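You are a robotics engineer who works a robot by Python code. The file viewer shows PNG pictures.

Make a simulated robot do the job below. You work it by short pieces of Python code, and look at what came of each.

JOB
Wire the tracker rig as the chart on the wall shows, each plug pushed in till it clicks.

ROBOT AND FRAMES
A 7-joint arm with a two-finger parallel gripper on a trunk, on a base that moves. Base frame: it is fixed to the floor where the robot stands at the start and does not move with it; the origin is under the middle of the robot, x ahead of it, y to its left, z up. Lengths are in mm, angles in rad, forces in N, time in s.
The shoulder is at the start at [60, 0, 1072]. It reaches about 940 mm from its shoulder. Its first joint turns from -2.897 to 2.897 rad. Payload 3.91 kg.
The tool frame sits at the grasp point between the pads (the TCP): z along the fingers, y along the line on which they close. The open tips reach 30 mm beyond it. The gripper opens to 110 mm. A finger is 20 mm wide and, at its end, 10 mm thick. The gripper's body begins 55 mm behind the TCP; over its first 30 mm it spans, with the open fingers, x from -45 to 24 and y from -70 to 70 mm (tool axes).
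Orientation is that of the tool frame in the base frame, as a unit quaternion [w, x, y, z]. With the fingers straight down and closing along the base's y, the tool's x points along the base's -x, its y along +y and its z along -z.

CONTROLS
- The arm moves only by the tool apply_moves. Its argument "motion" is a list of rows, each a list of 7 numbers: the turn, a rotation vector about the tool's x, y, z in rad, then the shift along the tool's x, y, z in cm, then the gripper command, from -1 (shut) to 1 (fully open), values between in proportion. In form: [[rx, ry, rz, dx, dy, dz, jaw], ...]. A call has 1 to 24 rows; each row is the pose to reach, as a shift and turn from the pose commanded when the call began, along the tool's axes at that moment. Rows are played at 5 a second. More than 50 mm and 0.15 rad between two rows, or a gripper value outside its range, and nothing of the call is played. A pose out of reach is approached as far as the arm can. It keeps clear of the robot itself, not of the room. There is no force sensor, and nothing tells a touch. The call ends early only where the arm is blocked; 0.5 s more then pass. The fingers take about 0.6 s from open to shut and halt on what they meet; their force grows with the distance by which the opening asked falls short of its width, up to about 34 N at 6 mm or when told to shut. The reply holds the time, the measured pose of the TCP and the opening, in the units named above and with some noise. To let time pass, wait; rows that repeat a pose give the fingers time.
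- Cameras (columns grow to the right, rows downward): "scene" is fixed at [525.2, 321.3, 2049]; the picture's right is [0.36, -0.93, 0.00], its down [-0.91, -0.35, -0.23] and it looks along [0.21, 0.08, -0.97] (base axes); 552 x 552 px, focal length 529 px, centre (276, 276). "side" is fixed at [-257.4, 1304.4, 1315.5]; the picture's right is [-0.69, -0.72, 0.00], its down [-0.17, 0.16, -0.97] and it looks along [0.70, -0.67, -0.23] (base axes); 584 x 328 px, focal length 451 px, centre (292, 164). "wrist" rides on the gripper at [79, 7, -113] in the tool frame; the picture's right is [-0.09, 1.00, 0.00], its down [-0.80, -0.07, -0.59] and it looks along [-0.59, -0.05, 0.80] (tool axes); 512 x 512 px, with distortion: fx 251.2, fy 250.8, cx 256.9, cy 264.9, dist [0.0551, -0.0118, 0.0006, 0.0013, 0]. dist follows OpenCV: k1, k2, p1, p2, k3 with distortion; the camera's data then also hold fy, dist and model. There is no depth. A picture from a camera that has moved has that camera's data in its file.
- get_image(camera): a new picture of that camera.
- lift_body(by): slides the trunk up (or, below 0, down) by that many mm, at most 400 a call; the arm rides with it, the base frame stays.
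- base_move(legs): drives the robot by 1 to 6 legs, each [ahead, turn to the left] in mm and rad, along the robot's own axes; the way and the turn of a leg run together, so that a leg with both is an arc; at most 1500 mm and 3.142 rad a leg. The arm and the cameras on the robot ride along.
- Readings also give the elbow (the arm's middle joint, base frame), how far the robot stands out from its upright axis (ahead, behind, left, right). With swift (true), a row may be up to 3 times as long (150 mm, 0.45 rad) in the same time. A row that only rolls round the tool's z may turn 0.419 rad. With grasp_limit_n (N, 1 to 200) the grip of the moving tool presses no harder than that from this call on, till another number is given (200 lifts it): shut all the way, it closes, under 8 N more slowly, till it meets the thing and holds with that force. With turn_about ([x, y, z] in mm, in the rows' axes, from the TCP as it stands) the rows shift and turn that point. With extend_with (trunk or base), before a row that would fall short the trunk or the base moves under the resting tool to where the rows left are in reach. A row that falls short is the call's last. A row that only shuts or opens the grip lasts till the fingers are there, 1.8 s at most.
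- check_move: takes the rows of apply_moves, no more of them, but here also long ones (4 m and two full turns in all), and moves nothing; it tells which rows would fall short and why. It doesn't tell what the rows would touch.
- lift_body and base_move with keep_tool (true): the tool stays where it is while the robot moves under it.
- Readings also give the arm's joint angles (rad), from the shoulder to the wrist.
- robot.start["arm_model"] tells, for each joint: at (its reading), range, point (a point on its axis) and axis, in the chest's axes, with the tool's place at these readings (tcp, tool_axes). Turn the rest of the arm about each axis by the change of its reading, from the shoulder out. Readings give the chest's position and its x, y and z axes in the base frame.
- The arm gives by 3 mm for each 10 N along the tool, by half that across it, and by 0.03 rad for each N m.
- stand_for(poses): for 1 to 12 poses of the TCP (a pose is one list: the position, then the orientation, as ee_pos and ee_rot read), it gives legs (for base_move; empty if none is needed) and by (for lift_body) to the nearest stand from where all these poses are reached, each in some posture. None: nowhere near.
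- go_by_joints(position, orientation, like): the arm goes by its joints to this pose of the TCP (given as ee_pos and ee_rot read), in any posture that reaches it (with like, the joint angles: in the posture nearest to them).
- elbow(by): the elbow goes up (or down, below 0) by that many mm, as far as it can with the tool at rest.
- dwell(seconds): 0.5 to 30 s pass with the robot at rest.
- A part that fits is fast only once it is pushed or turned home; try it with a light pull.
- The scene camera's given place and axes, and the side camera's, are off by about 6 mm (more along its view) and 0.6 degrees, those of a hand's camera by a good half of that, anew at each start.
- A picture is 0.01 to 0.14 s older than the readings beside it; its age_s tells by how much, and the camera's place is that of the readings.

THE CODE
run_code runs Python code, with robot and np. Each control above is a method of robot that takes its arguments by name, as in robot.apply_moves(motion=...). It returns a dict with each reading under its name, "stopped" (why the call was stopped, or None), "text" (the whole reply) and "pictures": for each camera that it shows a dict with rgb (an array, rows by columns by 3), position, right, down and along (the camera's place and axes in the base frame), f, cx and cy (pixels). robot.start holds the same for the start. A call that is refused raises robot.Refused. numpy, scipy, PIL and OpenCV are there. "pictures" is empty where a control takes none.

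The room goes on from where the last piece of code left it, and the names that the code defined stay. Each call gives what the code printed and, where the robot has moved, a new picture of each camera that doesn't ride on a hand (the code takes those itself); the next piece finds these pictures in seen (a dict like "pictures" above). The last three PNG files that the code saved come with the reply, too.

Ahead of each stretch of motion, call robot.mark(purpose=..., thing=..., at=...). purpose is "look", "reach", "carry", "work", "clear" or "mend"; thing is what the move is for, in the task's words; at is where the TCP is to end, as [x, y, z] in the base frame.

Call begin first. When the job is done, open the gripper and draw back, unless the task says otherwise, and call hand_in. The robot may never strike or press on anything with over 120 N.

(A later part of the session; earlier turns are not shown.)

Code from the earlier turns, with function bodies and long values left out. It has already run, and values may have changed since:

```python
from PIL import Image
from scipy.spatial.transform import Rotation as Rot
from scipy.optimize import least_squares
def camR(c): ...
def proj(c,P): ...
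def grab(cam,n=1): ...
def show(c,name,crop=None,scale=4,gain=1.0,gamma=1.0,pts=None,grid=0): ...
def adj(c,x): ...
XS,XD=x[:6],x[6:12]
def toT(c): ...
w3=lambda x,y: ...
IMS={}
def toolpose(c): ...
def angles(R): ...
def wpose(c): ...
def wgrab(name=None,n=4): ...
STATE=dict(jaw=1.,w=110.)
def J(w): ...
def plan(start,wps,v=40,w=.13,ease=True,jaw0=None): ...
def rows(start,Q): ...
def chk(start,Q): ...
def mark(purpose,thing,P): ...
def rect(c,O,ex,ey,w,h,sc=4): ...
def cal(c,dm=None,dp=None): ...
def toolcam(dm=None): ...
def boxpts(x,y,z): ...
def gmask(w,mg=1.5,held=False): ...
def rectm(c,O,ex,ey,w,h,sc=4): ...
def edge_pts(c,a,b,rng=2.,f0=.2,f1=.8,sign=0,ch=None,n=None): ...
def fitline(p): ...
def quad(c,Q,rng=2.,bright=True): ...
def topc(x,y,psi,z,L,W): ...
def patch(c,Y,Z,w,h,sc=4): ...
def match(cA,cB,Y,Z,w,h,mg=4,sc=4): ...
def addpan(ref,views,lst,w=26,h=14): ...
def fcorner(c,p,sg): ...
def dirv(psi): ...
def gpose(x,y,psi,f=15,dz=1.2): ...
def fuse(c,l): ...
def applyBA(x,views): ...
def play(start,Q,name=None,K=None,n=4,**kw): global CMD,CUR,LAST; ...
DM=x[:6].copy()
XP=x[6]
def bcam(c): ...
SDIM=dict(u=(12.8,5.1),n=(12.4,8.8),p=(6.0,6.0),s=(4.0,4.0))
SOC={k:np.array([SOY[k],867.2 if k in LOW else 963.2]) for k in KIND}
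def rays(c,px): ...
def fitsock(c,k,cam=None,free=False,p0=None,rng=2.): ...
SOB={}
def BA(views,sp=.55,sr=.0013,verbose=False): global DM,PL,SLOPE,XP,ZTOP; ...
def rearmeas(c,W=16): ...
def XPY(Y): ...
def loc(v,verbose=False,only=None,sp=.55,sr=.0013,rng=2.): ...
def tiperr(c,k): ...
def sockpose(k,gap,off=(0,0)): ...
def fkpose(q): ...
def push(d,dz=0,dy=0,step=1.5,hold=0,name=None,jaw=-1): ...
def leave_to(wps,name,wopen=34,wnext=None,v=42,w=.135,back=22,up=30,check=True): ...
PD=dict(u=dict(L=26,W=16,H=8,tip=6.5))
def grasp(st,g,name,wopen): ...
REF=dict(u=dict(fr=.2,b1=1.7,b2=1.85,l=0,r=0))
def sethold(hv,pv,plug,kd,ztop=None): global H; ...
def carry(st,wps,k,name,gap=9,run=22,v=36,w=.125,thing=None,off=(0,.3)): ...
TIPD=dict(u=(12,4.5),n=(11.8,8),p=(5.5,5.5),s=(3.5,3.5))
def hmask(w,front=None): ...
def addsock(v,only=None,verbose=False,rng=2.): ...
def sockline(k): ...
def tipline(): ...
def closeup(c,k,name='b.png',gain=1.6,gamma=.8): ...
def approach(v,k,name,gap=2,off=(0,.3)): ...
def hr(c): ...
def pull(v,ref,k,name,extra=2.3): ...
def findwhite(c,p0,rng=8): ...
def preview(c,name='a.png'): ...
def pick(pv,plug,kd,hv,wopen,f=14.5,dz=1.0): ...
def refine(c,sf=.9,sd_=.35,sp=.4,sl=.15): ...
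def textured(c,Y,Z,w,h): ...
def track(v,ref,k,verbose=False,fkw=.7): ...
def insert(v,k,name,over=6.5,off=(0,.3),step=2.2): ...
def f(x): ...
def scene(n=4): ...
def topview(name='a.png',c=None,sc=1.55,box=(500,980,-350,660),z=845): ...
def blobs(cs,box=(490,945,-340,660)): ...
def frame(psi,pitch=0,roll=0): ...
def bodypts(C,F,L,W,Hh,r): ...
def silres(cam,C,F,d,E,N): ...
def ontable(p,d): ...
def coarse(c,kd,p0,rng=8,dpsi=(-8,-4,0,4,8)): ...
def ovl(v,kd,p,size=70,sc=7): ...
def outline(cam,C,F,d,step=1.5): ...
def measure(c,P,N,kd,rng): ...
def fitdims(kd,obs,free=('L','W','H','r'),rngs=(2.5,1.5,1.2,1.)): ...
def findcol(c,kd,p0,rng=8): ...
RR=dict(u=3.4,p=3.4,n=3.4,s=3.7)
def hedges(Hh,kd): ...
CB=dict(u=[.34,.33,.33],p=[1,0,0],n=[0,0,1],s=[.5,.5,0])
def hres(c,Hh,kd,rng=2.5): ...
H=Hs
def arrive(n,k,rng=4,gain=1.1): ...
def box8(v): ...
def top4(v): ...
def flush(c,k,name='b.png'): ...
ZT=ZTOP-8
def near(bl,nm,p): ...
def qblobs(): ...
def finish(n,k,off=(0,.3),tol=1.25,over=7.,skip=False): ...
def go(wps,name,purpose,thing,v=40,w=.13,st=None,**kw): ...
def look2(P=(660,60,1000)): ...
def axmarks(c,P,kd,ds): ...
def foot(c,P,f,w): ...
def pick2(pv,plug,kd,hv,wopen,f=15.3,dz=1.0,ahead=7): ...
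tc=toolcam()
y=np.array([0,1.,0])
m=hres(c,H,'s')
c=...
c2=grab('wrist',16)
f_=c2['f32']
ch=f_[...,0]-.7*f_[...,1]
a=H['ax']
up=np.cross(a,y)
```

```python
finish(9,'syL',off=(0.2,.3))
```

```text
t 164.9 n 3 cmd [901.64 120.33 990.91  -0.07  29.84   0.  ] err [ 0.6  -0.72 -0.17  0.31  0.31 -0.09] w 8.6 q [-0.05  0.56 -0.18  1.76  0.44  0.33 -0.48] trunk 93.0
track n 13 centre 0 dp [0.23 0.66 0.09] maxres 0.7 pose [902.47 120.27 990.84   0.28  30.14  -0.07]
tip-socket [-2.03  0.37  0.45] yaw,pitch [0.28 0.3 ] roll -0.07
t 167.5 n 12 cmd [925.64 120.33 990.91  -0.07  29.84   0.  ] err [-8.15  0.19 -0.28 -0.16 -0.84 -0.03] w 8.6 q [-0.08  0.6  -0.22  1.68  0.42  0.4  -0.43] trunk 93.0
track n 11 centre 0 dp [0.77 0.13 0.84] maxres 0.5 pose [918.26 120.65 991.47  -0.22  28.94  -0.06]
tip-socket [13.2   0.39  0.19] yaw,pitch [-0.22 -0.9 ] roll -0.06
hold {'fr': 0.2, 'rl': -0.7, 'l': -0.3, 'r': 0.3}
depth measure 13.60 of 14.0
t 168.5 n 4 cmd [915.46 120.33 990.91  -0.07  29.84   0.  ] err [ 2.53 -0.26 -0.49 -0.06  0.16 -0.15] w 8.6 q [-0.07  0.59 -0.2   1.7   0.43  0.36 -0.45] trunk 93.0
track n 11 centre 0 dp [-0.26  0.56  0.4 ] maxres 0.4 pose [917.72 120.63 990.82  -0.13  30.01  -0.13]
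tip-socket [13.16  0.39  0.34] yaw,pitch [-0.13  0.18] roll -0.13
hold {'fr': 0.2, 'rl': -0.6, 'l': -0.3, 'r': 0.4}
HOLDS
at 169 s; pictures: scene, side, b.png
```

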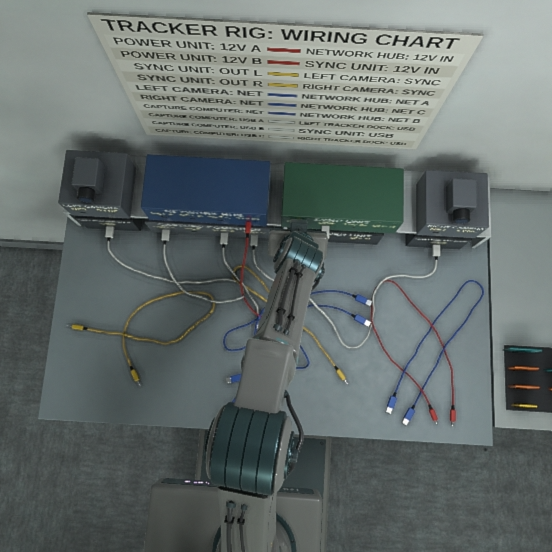

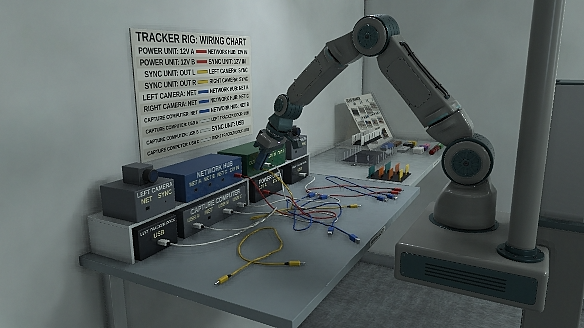

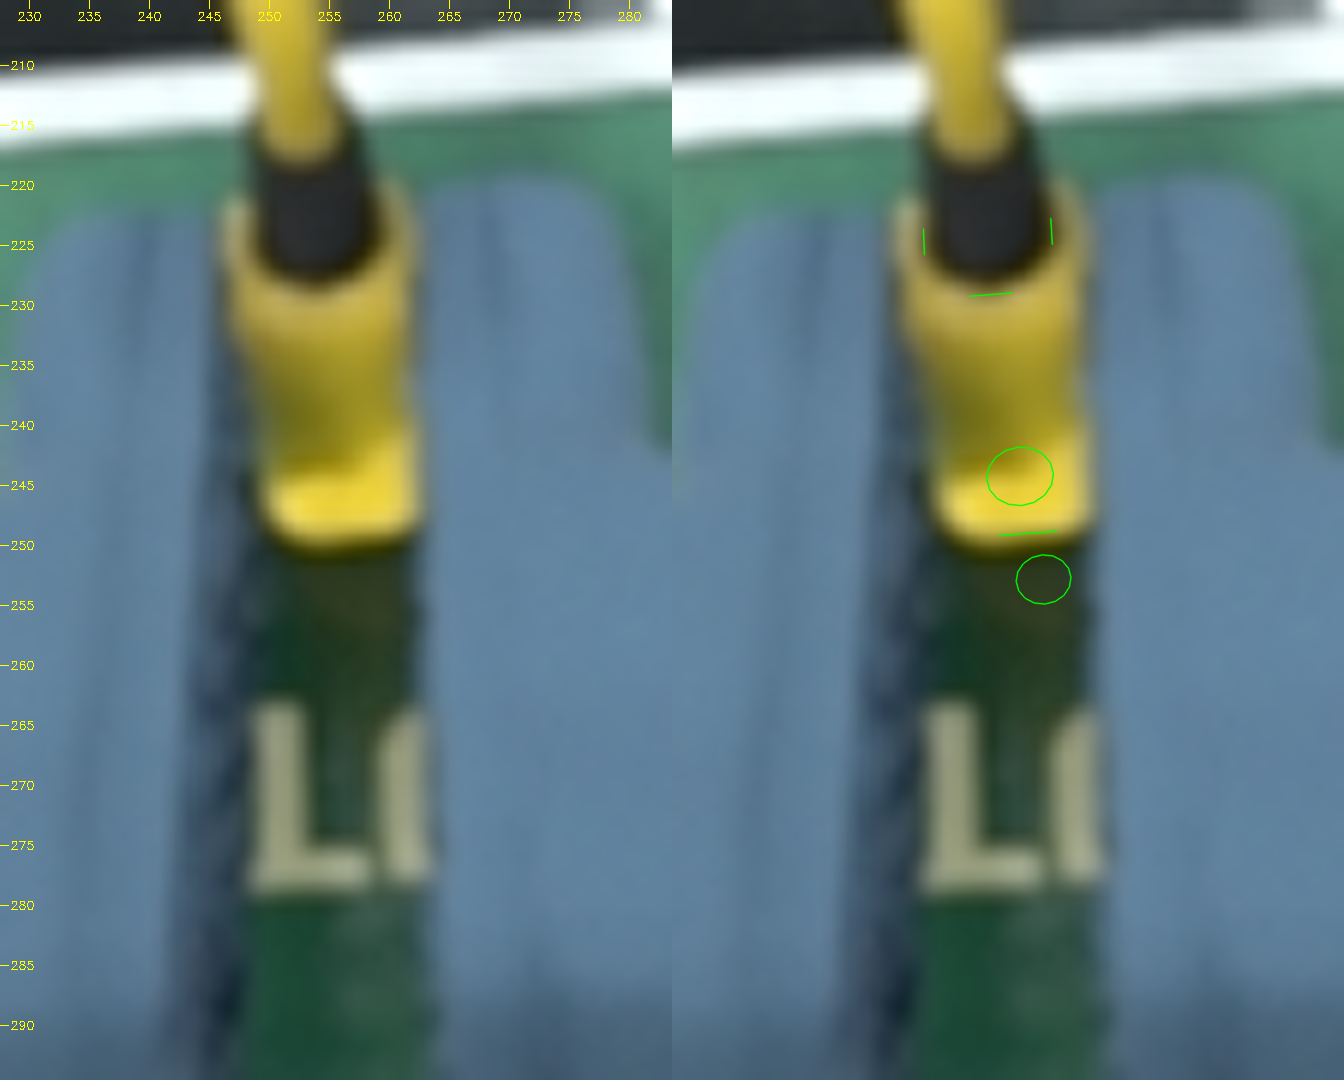

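```python
bl=blobs(scene())
p=near(bl,'blue',[768.5,-36,-117]);print(p)
g=gpose(*p,f=15,dz=40)
STATE.update(next='blue plug',sock=None)
c=leave_to([[825,70,1040,-35,30,0],[783,-10,975,-105,30,0],g],'p10',wopen=28,wnext=28)
loc(c_:='p10',True,rng=4)
P=findcol(c,'n',p);c['ovl']+=foot(c,P,15.3,26);
u=proj(bcam(c),ontable(P,PD['n'])[0])
show(c,'a.png',(0,0,512,320),2.5,gain=1.1);show(c,'b.png',(u[0]-55,u[1]-45,u[0]+55,u[1]+45),9,gain=1.2,pts=c['ovl']+axmarks(c,P,'n',(0,10,12,14)))
```

```text
red [714.2 602.8] axis 84 area 193
red [642.    3.7] axis 38 area 203
red [615.  461.6] axis 32 area 163
red [ 567.8 -244.4] axis 178 area 286
red [ 566.9 -201.7] axis 23 area 278
yel [714.2 602.9] axis 84 area 230
yel [642.2   3.8] axis 37 area 237
yel [614.8 461.4] axis 32 area 212
blue [814.9 -37.6] axis 70 area 366
blue [768.5 -36. ] axis 62 area 341
blue [621.2 236.8] axis 114 area 253
blue [ 589.1 -111.2] axis 160 area 340
blue [ 565.8 -149.9] axis 151 area 337
white [ 934.7 -211.9] axis 100 area 171
white [760.5 -52.9] axis 132 area 129
[ 768.51  -36.03 -117.95]
t 173.5 n 19 cmd [ 775.54  -22.78  911.8  -117.95   30.      0.  ] err [-2.16  1.25 -0.63  0.04  0.1  -0.42] w 27.8 q [-0.52  1.1  -1.11  1.67  0.52  0.96  1.42] trunk 93.0
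loc [] dp [0. 0. 0. 0. 0. 0.] res [] pose [ 773.38  -21.53  911.17 -117.92   30.1    -0.42]
n plug [ 767.67  -36.62 -117.97] rms 0.42 n 56
at 174 s; pictures: scene, side, a.png, b.png
```

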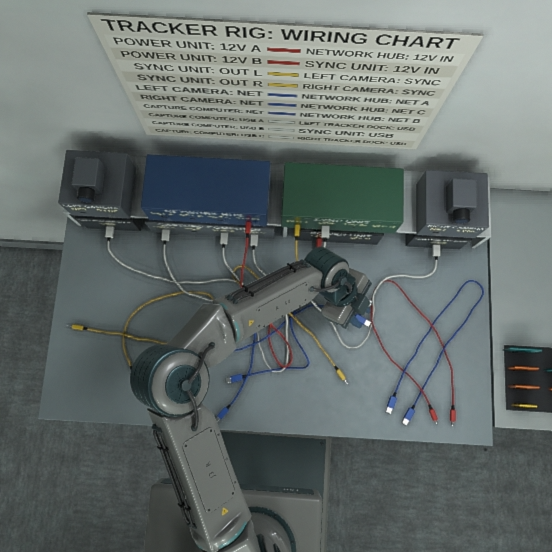

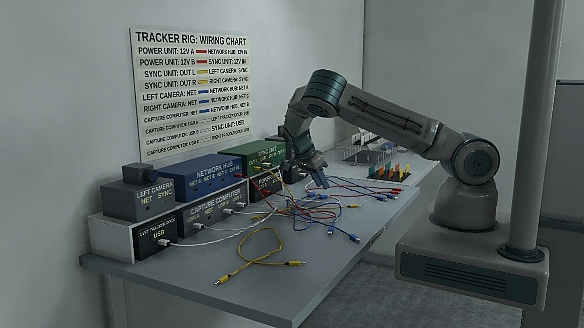

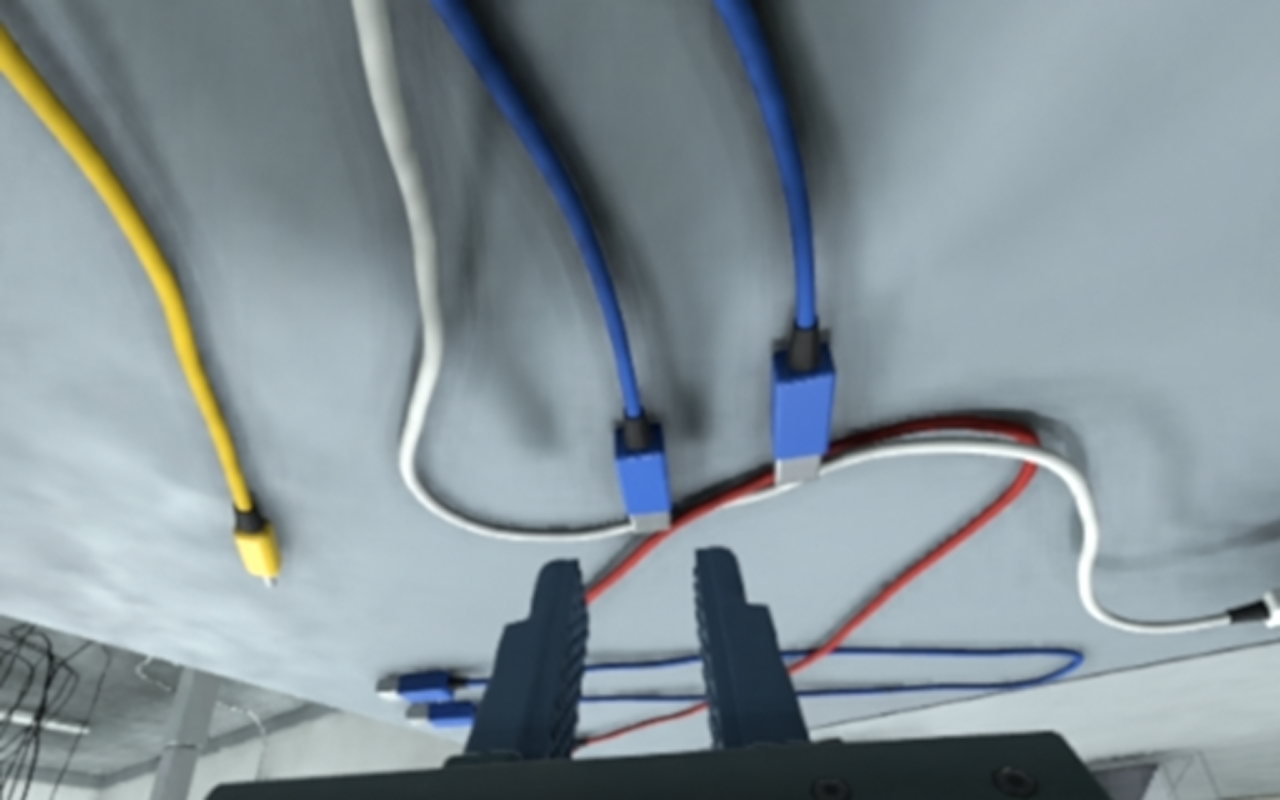

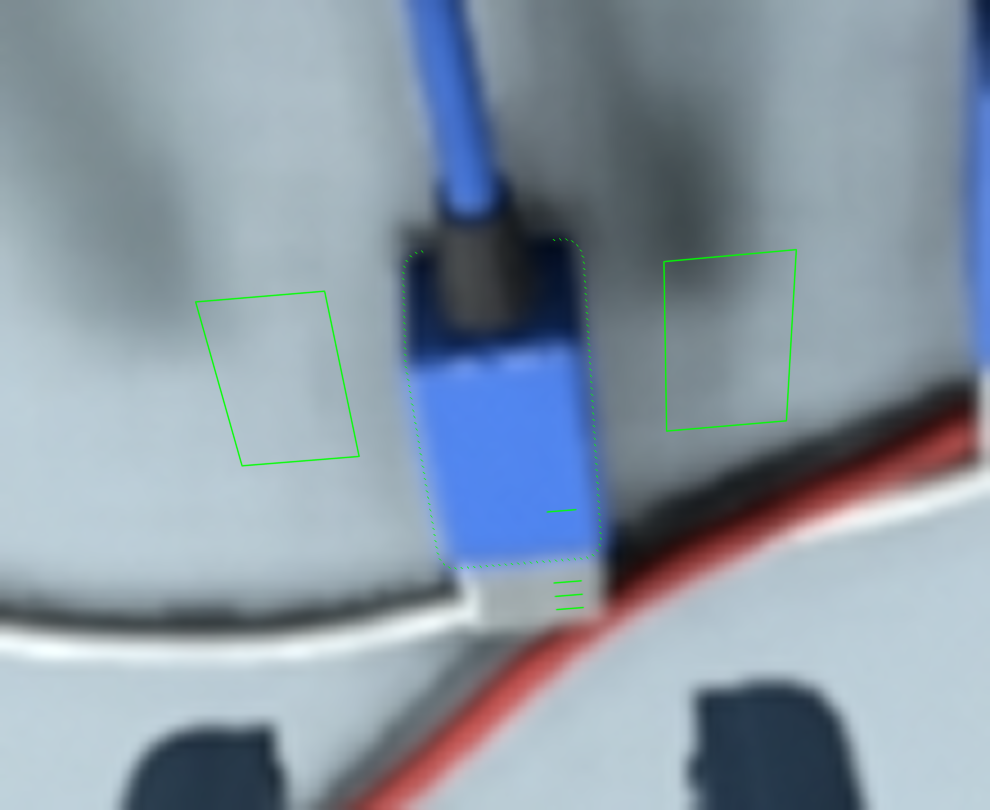

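```python
bak=dict(PD['n'])
ps=fitdims('n',[('p10',P),('h9',P),('p9',P),('p10',(815,-37.6,-110))]);print(PD['n'],bak)
```

```text
n {'L': 25.4, 'W': 13.57, 'H': 11.37, 'r': 1.03} rms 0.28 [[ 767.61  -36.66 -117.93]
 [ 768.26  -36.37 -116.38]
 [ 767.99  -36.15 -116.56]
 [ 813.55  -39.31 -113.2 ]]
{'L': np.float64(25.39847266147246), 'W': np.float64(13.565264269754126), 'H': np.float64(11.369631236228946), 'r': np.float64(1.033001996958744), 'tip': 11.5, 'tw': (11.8, 8)} {'L': 25.7, 'W': 13.8, 'H': 11.6, 'r': 1.5, 'tip': 11.5, 'tw': (11.8, 8)}
at 174 s; pictures: none, as the robot has not moved
```

```python
PD['n'].update(L=25.7,W=13.8,H=11.6,r=1.2);print(TIPD,SDIM)
P=findcol(c,'n',P,rng=2);P[2]=-117.3
c=pick('p10',P,'n','h10',26,f=15.5)
print(hres(c,H,'n'))
def heldview(c,name='a.png',gain=1.4):
    tc=toolcam();d=PD[H['kd']];a=H['ax'];y=np.array([0,1.,0]);up=np.cross(a,y);C=H['C'];L,W,T=d['L']/2,d['W']/2,d['H']/2
    pts=[proj(tc,np.array(E)) for E in hedges(H,H['kd']).values()]+[proj(tc,tipline())]+[proj(tc,np.array([C-L*a+T*up-W*y,C-L*a+T*up+W*y]))]
    Image.fromarray(np.hstack([show(c,None,(228,200,284,270),13,gain=gain,gamma=.8,grid=5),show(c,None,(228,200,284,270),13,gain=gain,gamma=.8,pts=pts)])).save(name)
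heldview(c)
```

```text
{'u': (12, 4.5), 'n': (11.8, 8), 'p': (5.5, 5.5), 's': (3.5, 3.5)} {'u': (12.7, 5.1), 'n': (12.4, 8.6), 'p': (6.0, 6.0), 's': (4.0, 4.0)}
n plug [ 767.79  -36.52 -117.95] rms 0.41 n 55
t 175.6 n 7 cmd [ 774.9   -22.74  872.8  -117.3    30.      0.  ] err [ 1.16 -0.24  0.79 -0.13  0.31  0.16] w 12.8 q [-0.5   1.17 -1.07  1.67  0.56  0.9   1.42] trunk 93.0
pose [ 776.06  -23.3   872.9  -117.36   30.37    0.2 ] fwd 15.54 down 26.30
{'fr': -1.3999999999999935, 'rl': 1.5, 'l': 1.1500000000000081, 'r': -0.8000000000000053}
at 176 s; pictures: scene, side, a.png
```

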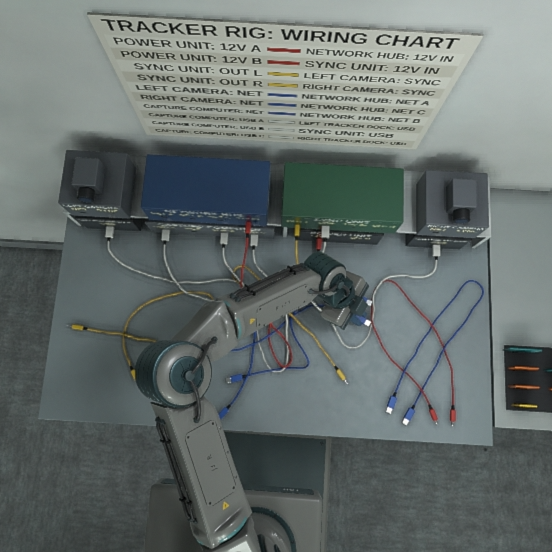

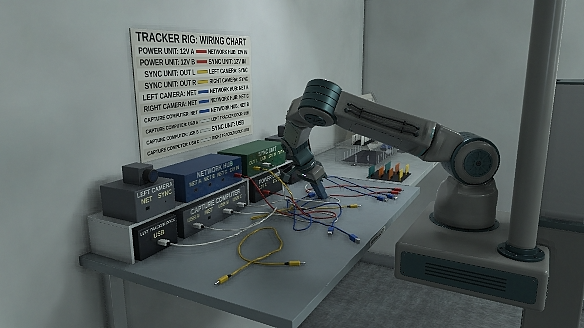

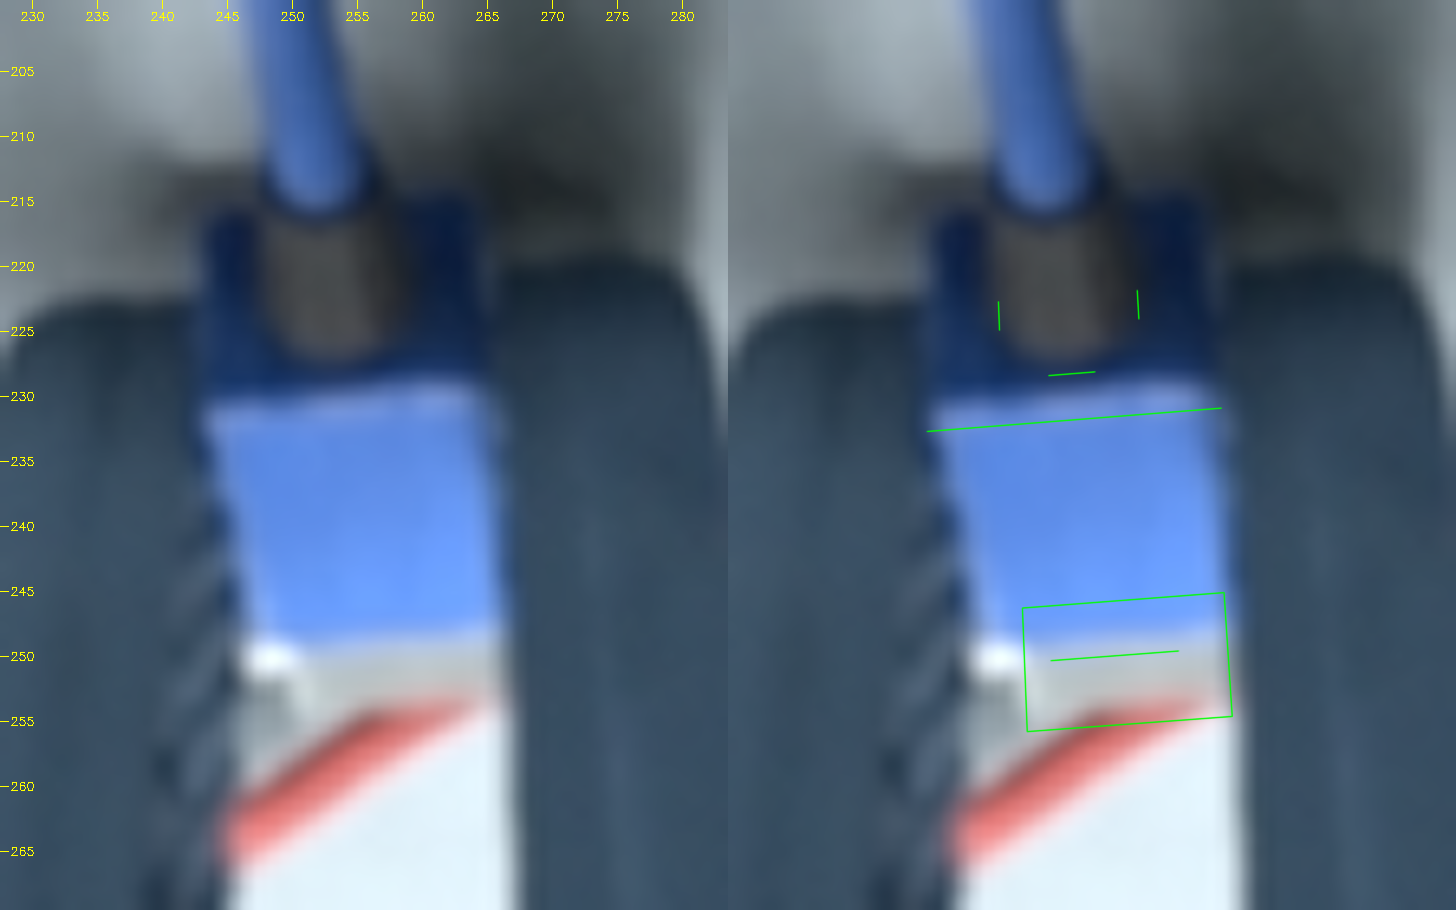

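```python
_hedges0=hedges
def hedges(Hh,kd):
    E=_hedges0(Hh,kd)
    if kd=='n':
        d=PD[kd];a=Hh['ax'];y=np.array([0,1.,0]);up=np.cross(a,y);R_=Hh['C']-(d['L']/2-.35)*a+(d['H']/2-.35)*up
        E['rl']=[R_-4.5*y,R_+4.5*y]
    return E
def hres(c,Hh,kd,rng=2.5):
    tc=toolcam();out={}
    for k,E in hedges(Hh,kd).items():
        a,b=proj(tc,E);t=(b-a)/np.linalg.norm(b-a);nn=np.array([-t[1],t[0]]);sg=dict(fr=-1,rl=1,l=1,r=-1)[k]
        if k=='fr' and kd!='u':
            E_,_=measure(c,a+np.linspace(0,1,5)[:,None]*(b-a),np.tile(nn,(5,1)),kd,rng);out[k]=float(np.median((E_-a)@nn)) if len(E_) else np.nan;continue
        ch=[-.5,-.5,1] if kd=='n' and k in'lr' else CB[kd]
        e=edge_pts(c,a,b,rng,0,1,sign=sg,ch=ch);out[k]=float(np.median((e[:,:2]-a)@nn)) if len(e) else np.nan
    return out
def Hfrom(cv,P,kd):
    d=PD[kd];cam=bcam(cv);R_=cv.get('bR',cv['tR']);p_=cv.get('bp',cv['tp'])
    return dict(C=R_.T@(np.r_[P[:2],ZT+d['H']/2]-p_),ax=R_.T@frame(P[2])[:,0],kd=kd)
Pp=findcol(IMS['p10'],'n',P,rng=2)
print('p10',hres(IMS['p10'],Hfrom(IMS['p10'],Pp,'n'),'n'))
print('h10',hres(c,H,'n'))
Pa=findcol(IMS['p10'],'n',(813.5,-39.3,-113),rng=2);Pb=findcol(c,'n',Pa,rng=3)
show(c,'a.png',(0,0,512,320),2.5,gain=1.1,pts=c['ovl'])
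```

```text
n plug [ 767.82  -36.55 -117.29] rms 0.42 n 57
p10 {'fr': -0.10000000000002457, 'rl': -0.44999999999999923, 'l': 1.0000000000000027, 'r': -0.10000000000004144}
h10 {'fr': -1.3999999999999935, 'rl': -1.899999999999995, 'l': 0.29999999999999216, 'r': -0.30000000000002136}
n plug [ 813.65  -39.04 -112.26] rms 0.26 n 73
n plug [ 814.04  -37.85 -112.18] rms 0.34 n 61
at 176 s; pictures: a.png
```

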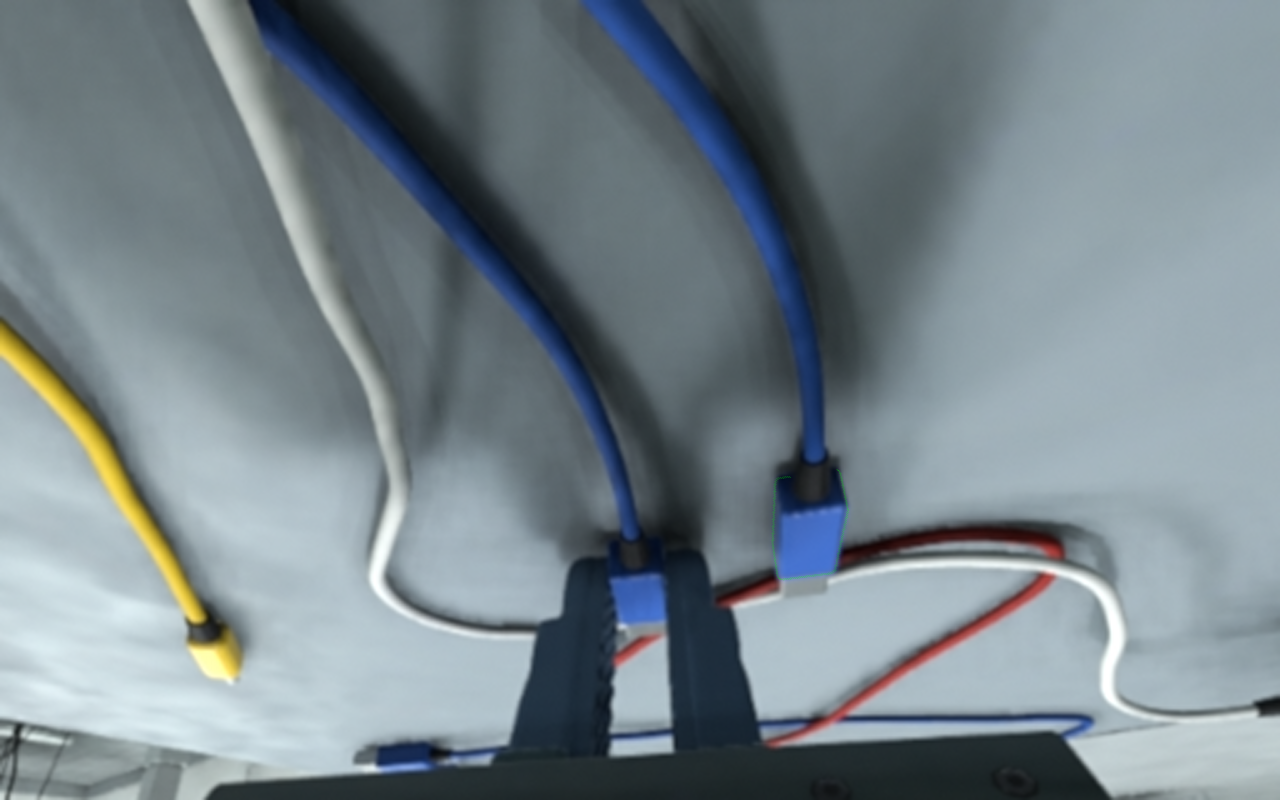

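```python
REF['n']=dict(fr=-.1,rl=-.45,l=.3,r=-.3)
refine(c,sd_=.45,sp=.5)
STATE['thing']='blue plug to CAPTURE COMPUTER NET'
W=[[770,-34,900,-117,30,0],[728,-112,915,-117,30,0],[705,-135,985,-105,30,0],[725,-10,1075,-72,30,0],[745,150,1065,-42,30,0]]
c=go(W,'c10','carry',STATE['thing'],v=36,st=IMS['h10']['bpose'].copy())
hr(c);topview('a.png');show(c,'b.png',(0,0,512,320),2.5,gain=1.1)
def sideview(name='c.png',P=(820,150,890),w=90,h=55,sc=7):
    sd=toT(adj(grab('side',6),XD));u=proj(sd,np.array([P],float))[0];show(sd,name,(u[0]-w,u[1]-h,u[0]+w,u[1]+h),sc,gain=1.25)
sideview()
```

```text
refine fwd,up,pitch,lat [-0.87 -0.5  -0.06  0.02]
hold {'fr': 0.0, 'rl': 0.05, 'l': 0.3, 'r': -0.2}
t 179.3 n 16 cmd [ 745.  150. 1065.  -42.   30.    0.] err [-1.24 -0.7   1.78 -0.09 -0.3   0.4 ] w 12.8 q [-1.24  0.39 -1.31  2.13  0.08  0.5   0.69] trunk 93.0
elbow [264.4, 402.9, 1418.7]
hold {'fr': -0.1, 'rl': -0.45, 'l': 0.0, 'r': 0.1}
at 179 s; pictures: scene, side, a.png, b.png, c.png
```

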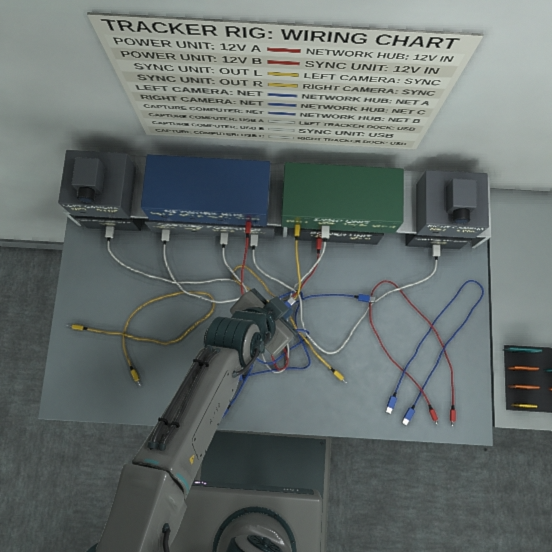

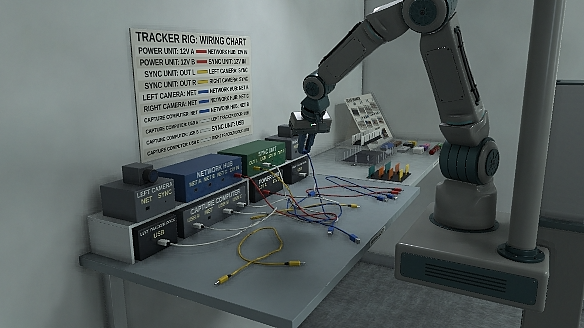

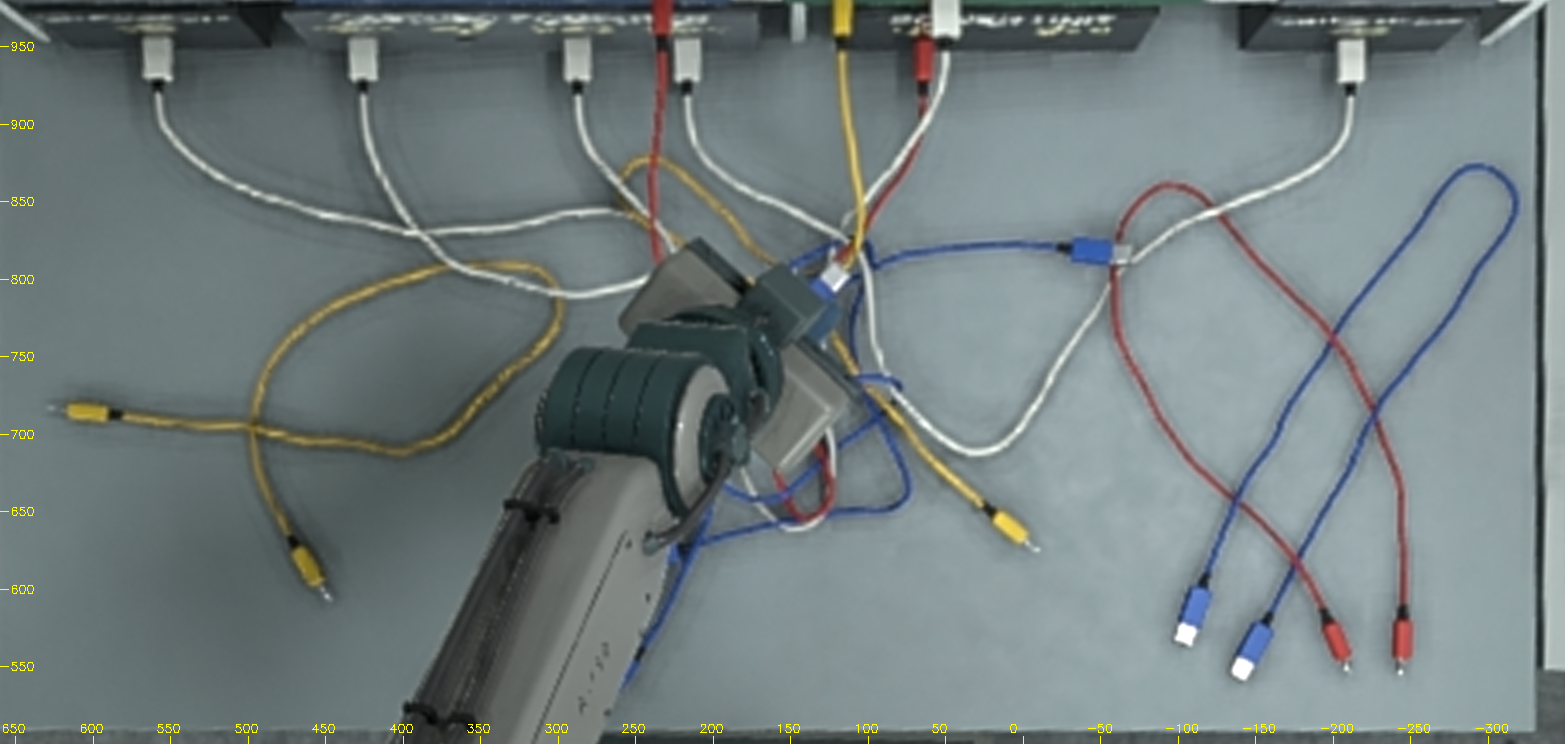

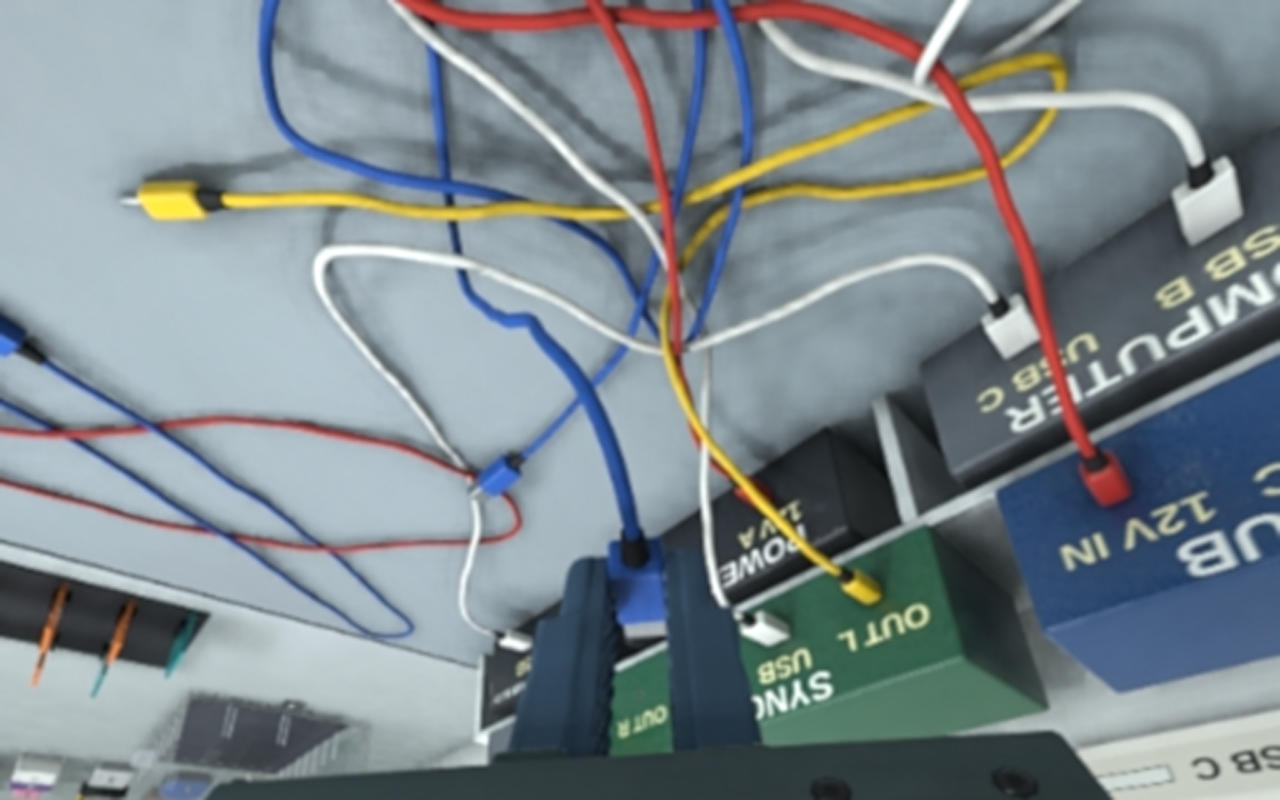

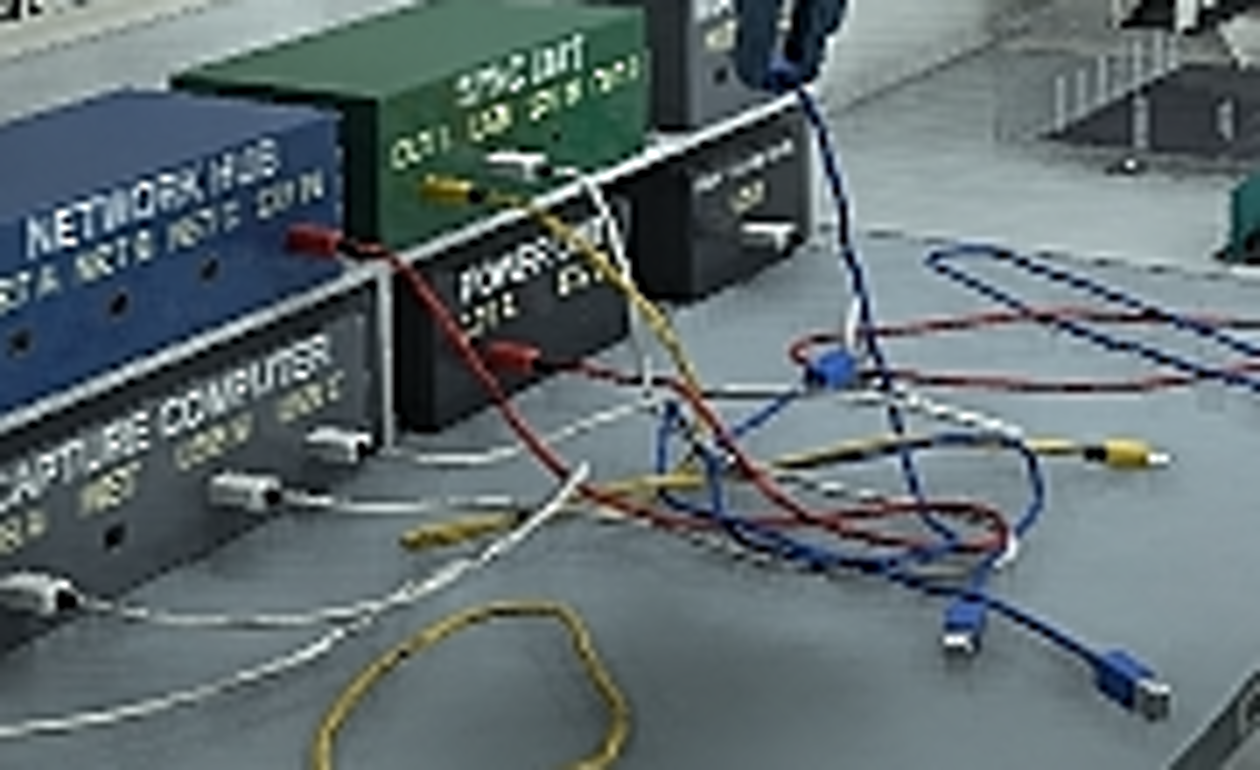

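```python
c=carry(STATE['m'].copy(),[[752,240,1040,-28,30,0],[785,335,960,-8,30,0],[830,354,910,0,30,0]],'ccNET','i10',gap=11)
e=arrive(10,'ccNET');topview('c.png')
```

```text
t 182.3 n 14 cmd [897.89 355.03 895.47  -0.07  30.43   0.  ] err [ 1.14 -0.66  0.79 -0.19 -0.11 -0.1 ] w 12.8 q [-0.61  0.79 -0.34  1.7   0.18  0.2   0.24] trunk 93.0
elbow [415.1, 474.0, 1311.7]
refine fwd,up,pitch,lat [ 0.07  0.1   0.28 -0.  ]
hold {'fr': 0.2, 'rl': -1.45, 'l': -0.0, 'r': 0.0}
loc [] dp [0. 0. 0. 0. 0. 0.] res [] pose [899.03 354.37 896.26  -0.26  30.32  -0.1 ]
tip-socket [-9.84 -0.84  1.24] yaw,pitch [-0.26  0.18] roll -0.10
at 182 s; pictures: scene, side, a.png, b.png, c.png
```

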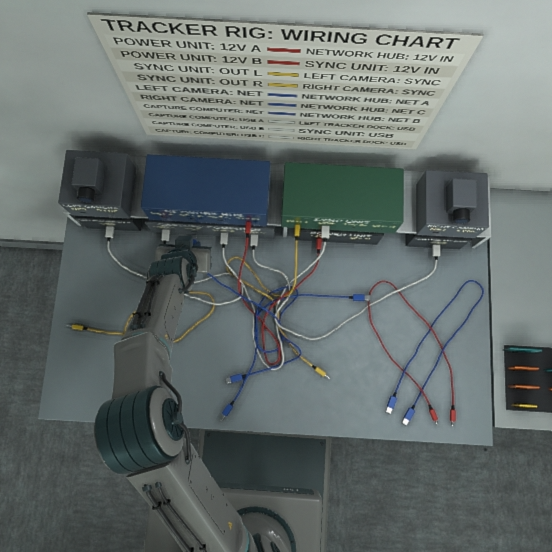

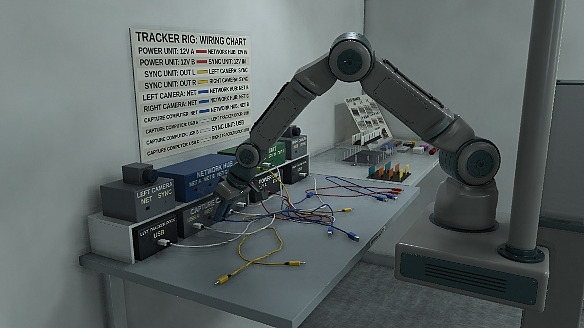

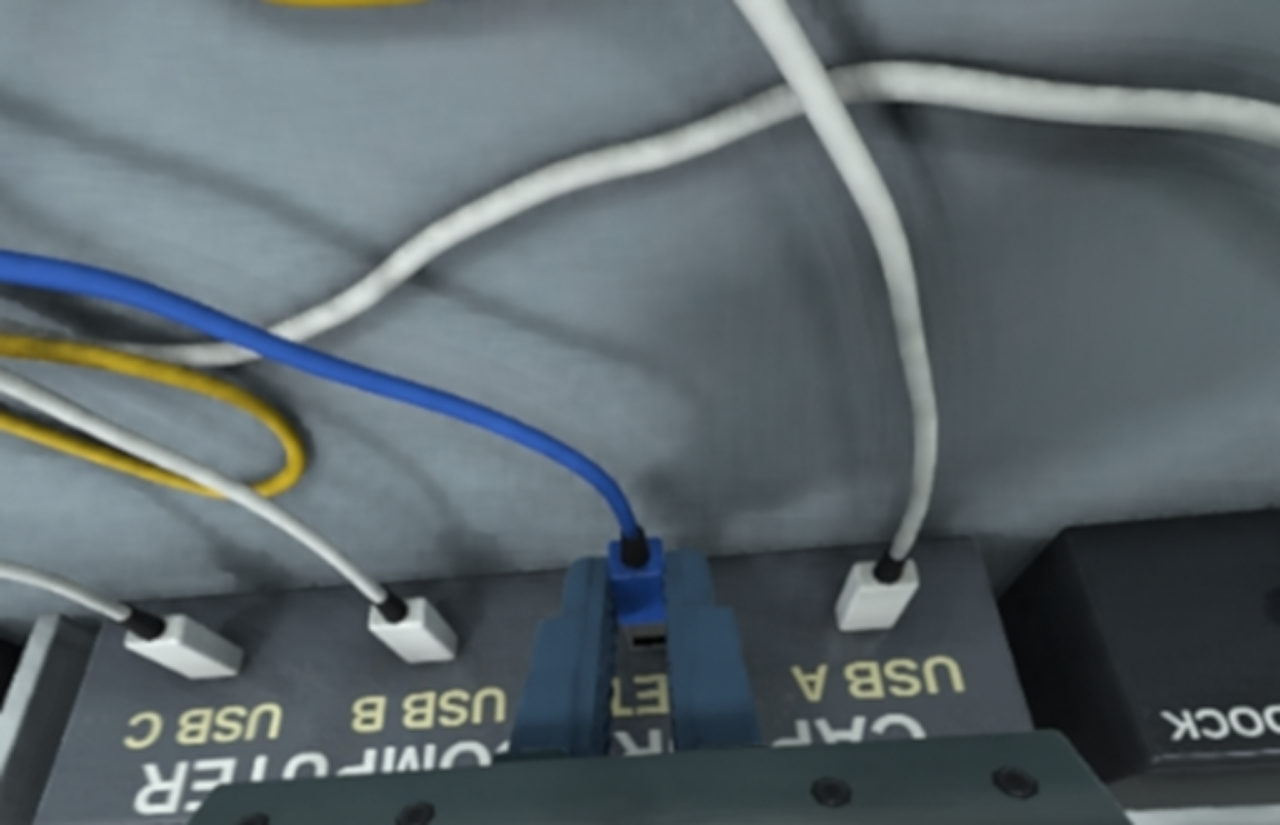

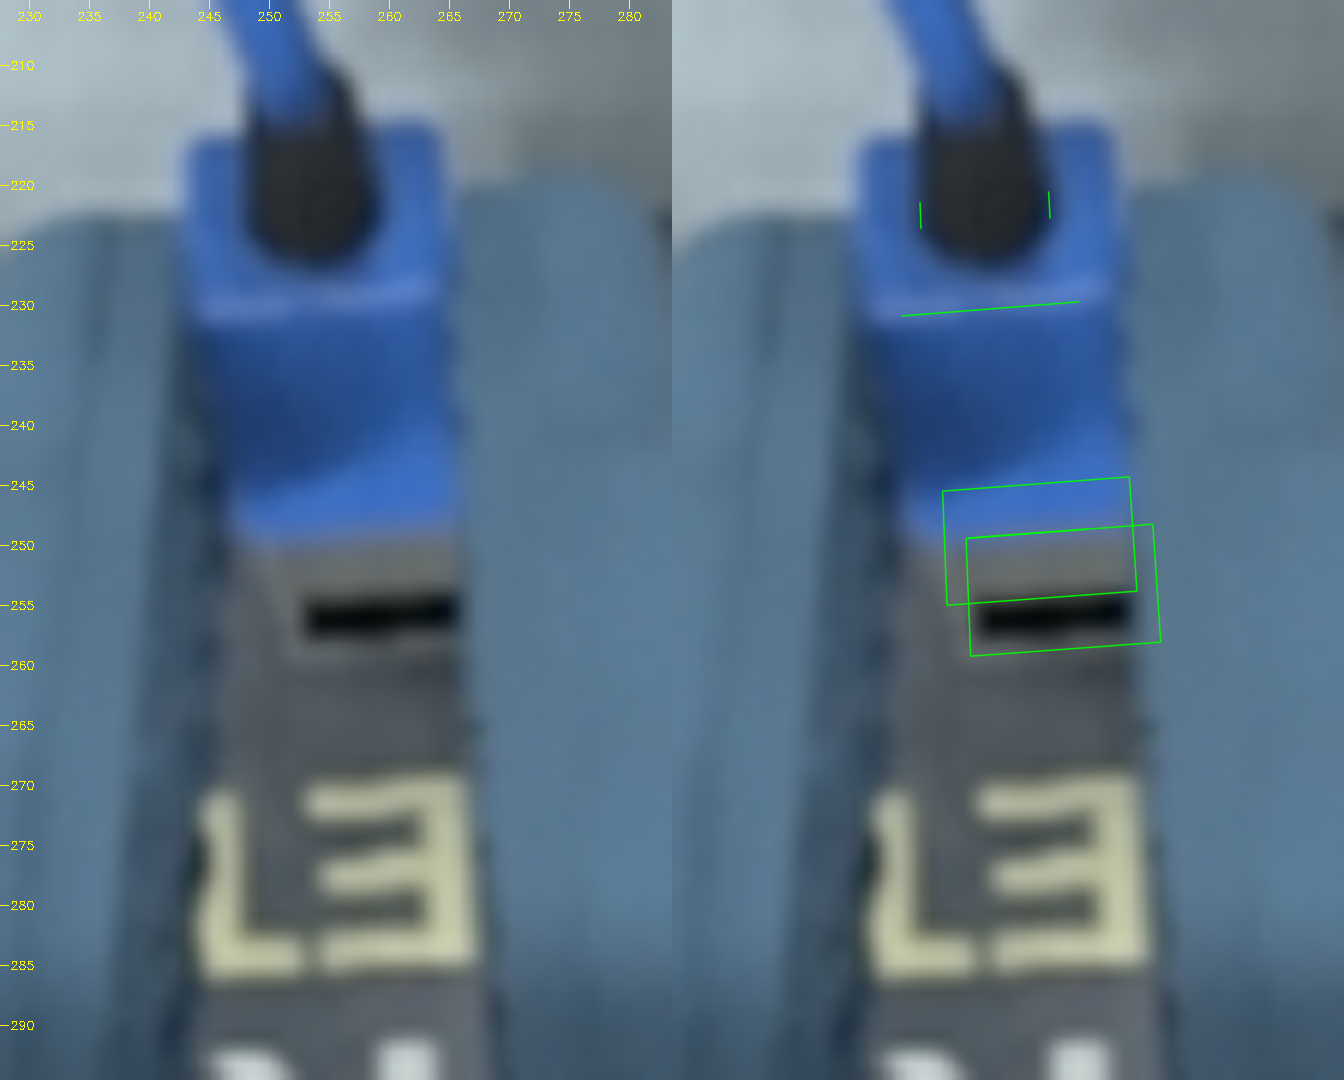

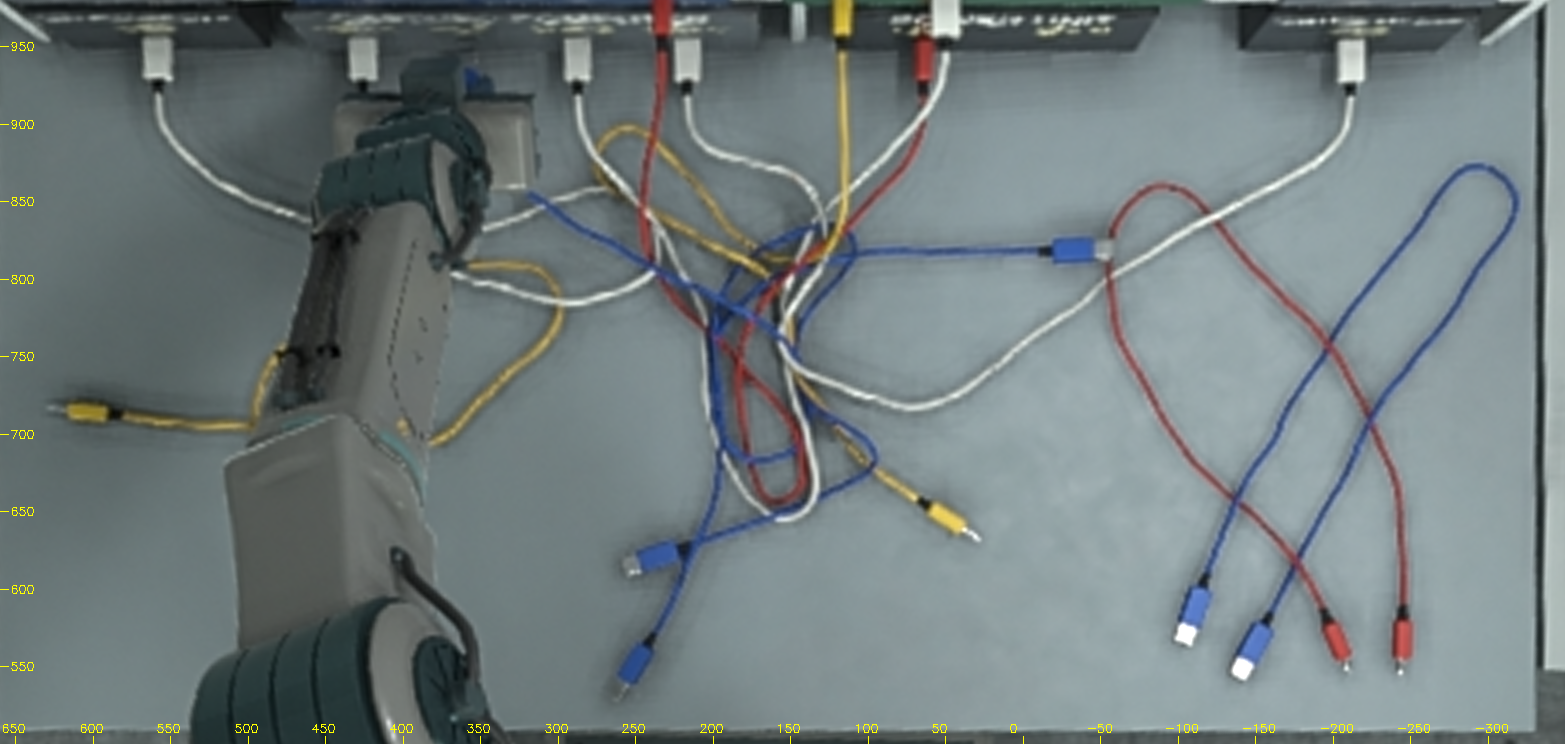

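```python
def loc2(v,k,refs,sp=.7,sr=.0013,rng=3):
    c=IMS[v];loc(v,True,rng=rng);so=[(kk[1],)+SOB[kk] for kk in SOB if kk[0]==v];c.pop('bp',None)
    if 'mask' not in c: c['mask']=hmask(c['w']) if c.get('held') else gmask(c['w'])
    cB=cal(c);cB['mask']=c['mask'];Y0,Z0=SOC[k];ob=[]
    cand=[(Y0+dy,Z0+20,9,15) for dy in(-2,0,2)]+[(Y0+dy,Z0+dz,14,15) for dy in list(range(-150,-30,15))+list(range(45,151,15)) for dz in(20,37)]
    for rv in refs:
        r0=IMS[rv];cA=bcam(r0)
        if 'mask' not in r0: r0['mask']=hmask(r0['w']) if r0.get('held') else gmask(r0['w'])
        cA['mask']=r0['mask'];n0=len(ob)
        for Y,Z,w,h in cand:
            q=(np.array([XP,Y,Z])-cA['position'])@camR(cA)
            if q[2]<.65*np.linalg.norm(q) or not textured(cA,Y,Z,w,h): continue
            m=match(cA,cB,Y,Z,w,h,mg=4)
            if m and m[1]>.88: ob.append((np.array([XP,Y,Z]),proj(cB,m[0]),.3 if w==9 else .6,rv,m[0][1:]-[Y,Z]))
        if len(ob)>n0: print(rv,len(ob)-n0,'median shift',np.median([o_[4] for o_ in ob[n0:]],0),[o_[4].round(2).tolist() for o_ in ob[n0:] if o_[2]<.5])
    def f(dp):
        cam=cal(c,DM,dp);r=list(dp[:3]/sp)+list(dp[3:]/sr)
        for kk,px,sg in so: r+=list((proj(cam,[XPY(SOC[kk][0]),*SOC[kk]])-px)/(sg*(1 if kk==k else 2.5)))
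        for P_,px,sg,_,_ in ob: r+=list((proj(cam,P_)-px)/sg)
        return np.array(r)
    o=least_squares(f,np.zeros(6),loss='soft_l1',x_scale='jac');dp=o.x
    c['bp']=c['tp']+dp[:3];c['bR']=Rot.from_rotvec(dp[3:]).as_matrix()@c['tR'];c['bpose']=np.r_[c['bp'],angles(c['bR'])]
    print('loc2 n',len(ob),'dp',dp*[1,1,1,1e3,1e3,1e3],'rms %.2f'%np.sqrt(np.mean(o.fun[6:]**2)),'pose',c['bpose'])
    e=tiperr(c,k);closeup(c,k);return e
loc2('i10','ccNET',['i1','i8','i3','p6'])
```

```text
loc [] dp [0. 0. 0. 0. 0. 0.] res [] pose [899.03 354.37 896.26  -0.26  30.32  -0.1 ]
i1 5 median shift [ 0.45 -0.84] []
i8 4 median shift [ 0.15 -0.86] []
i3 3 median shift [ 0.4 -0.9] []
loc2 n 12 dp [ 0.31 -0.4   0.71 -0.23 -0.09  0.13] rms 0.19 pose [899.34 353.97 896.97  -0.26  30.33  -0.12]
tip-socket [-9.53 -1.24  1.95] yaw,pitch [-0.26  0.18] roll -0.12
at 182 s; pictures: b.png
```

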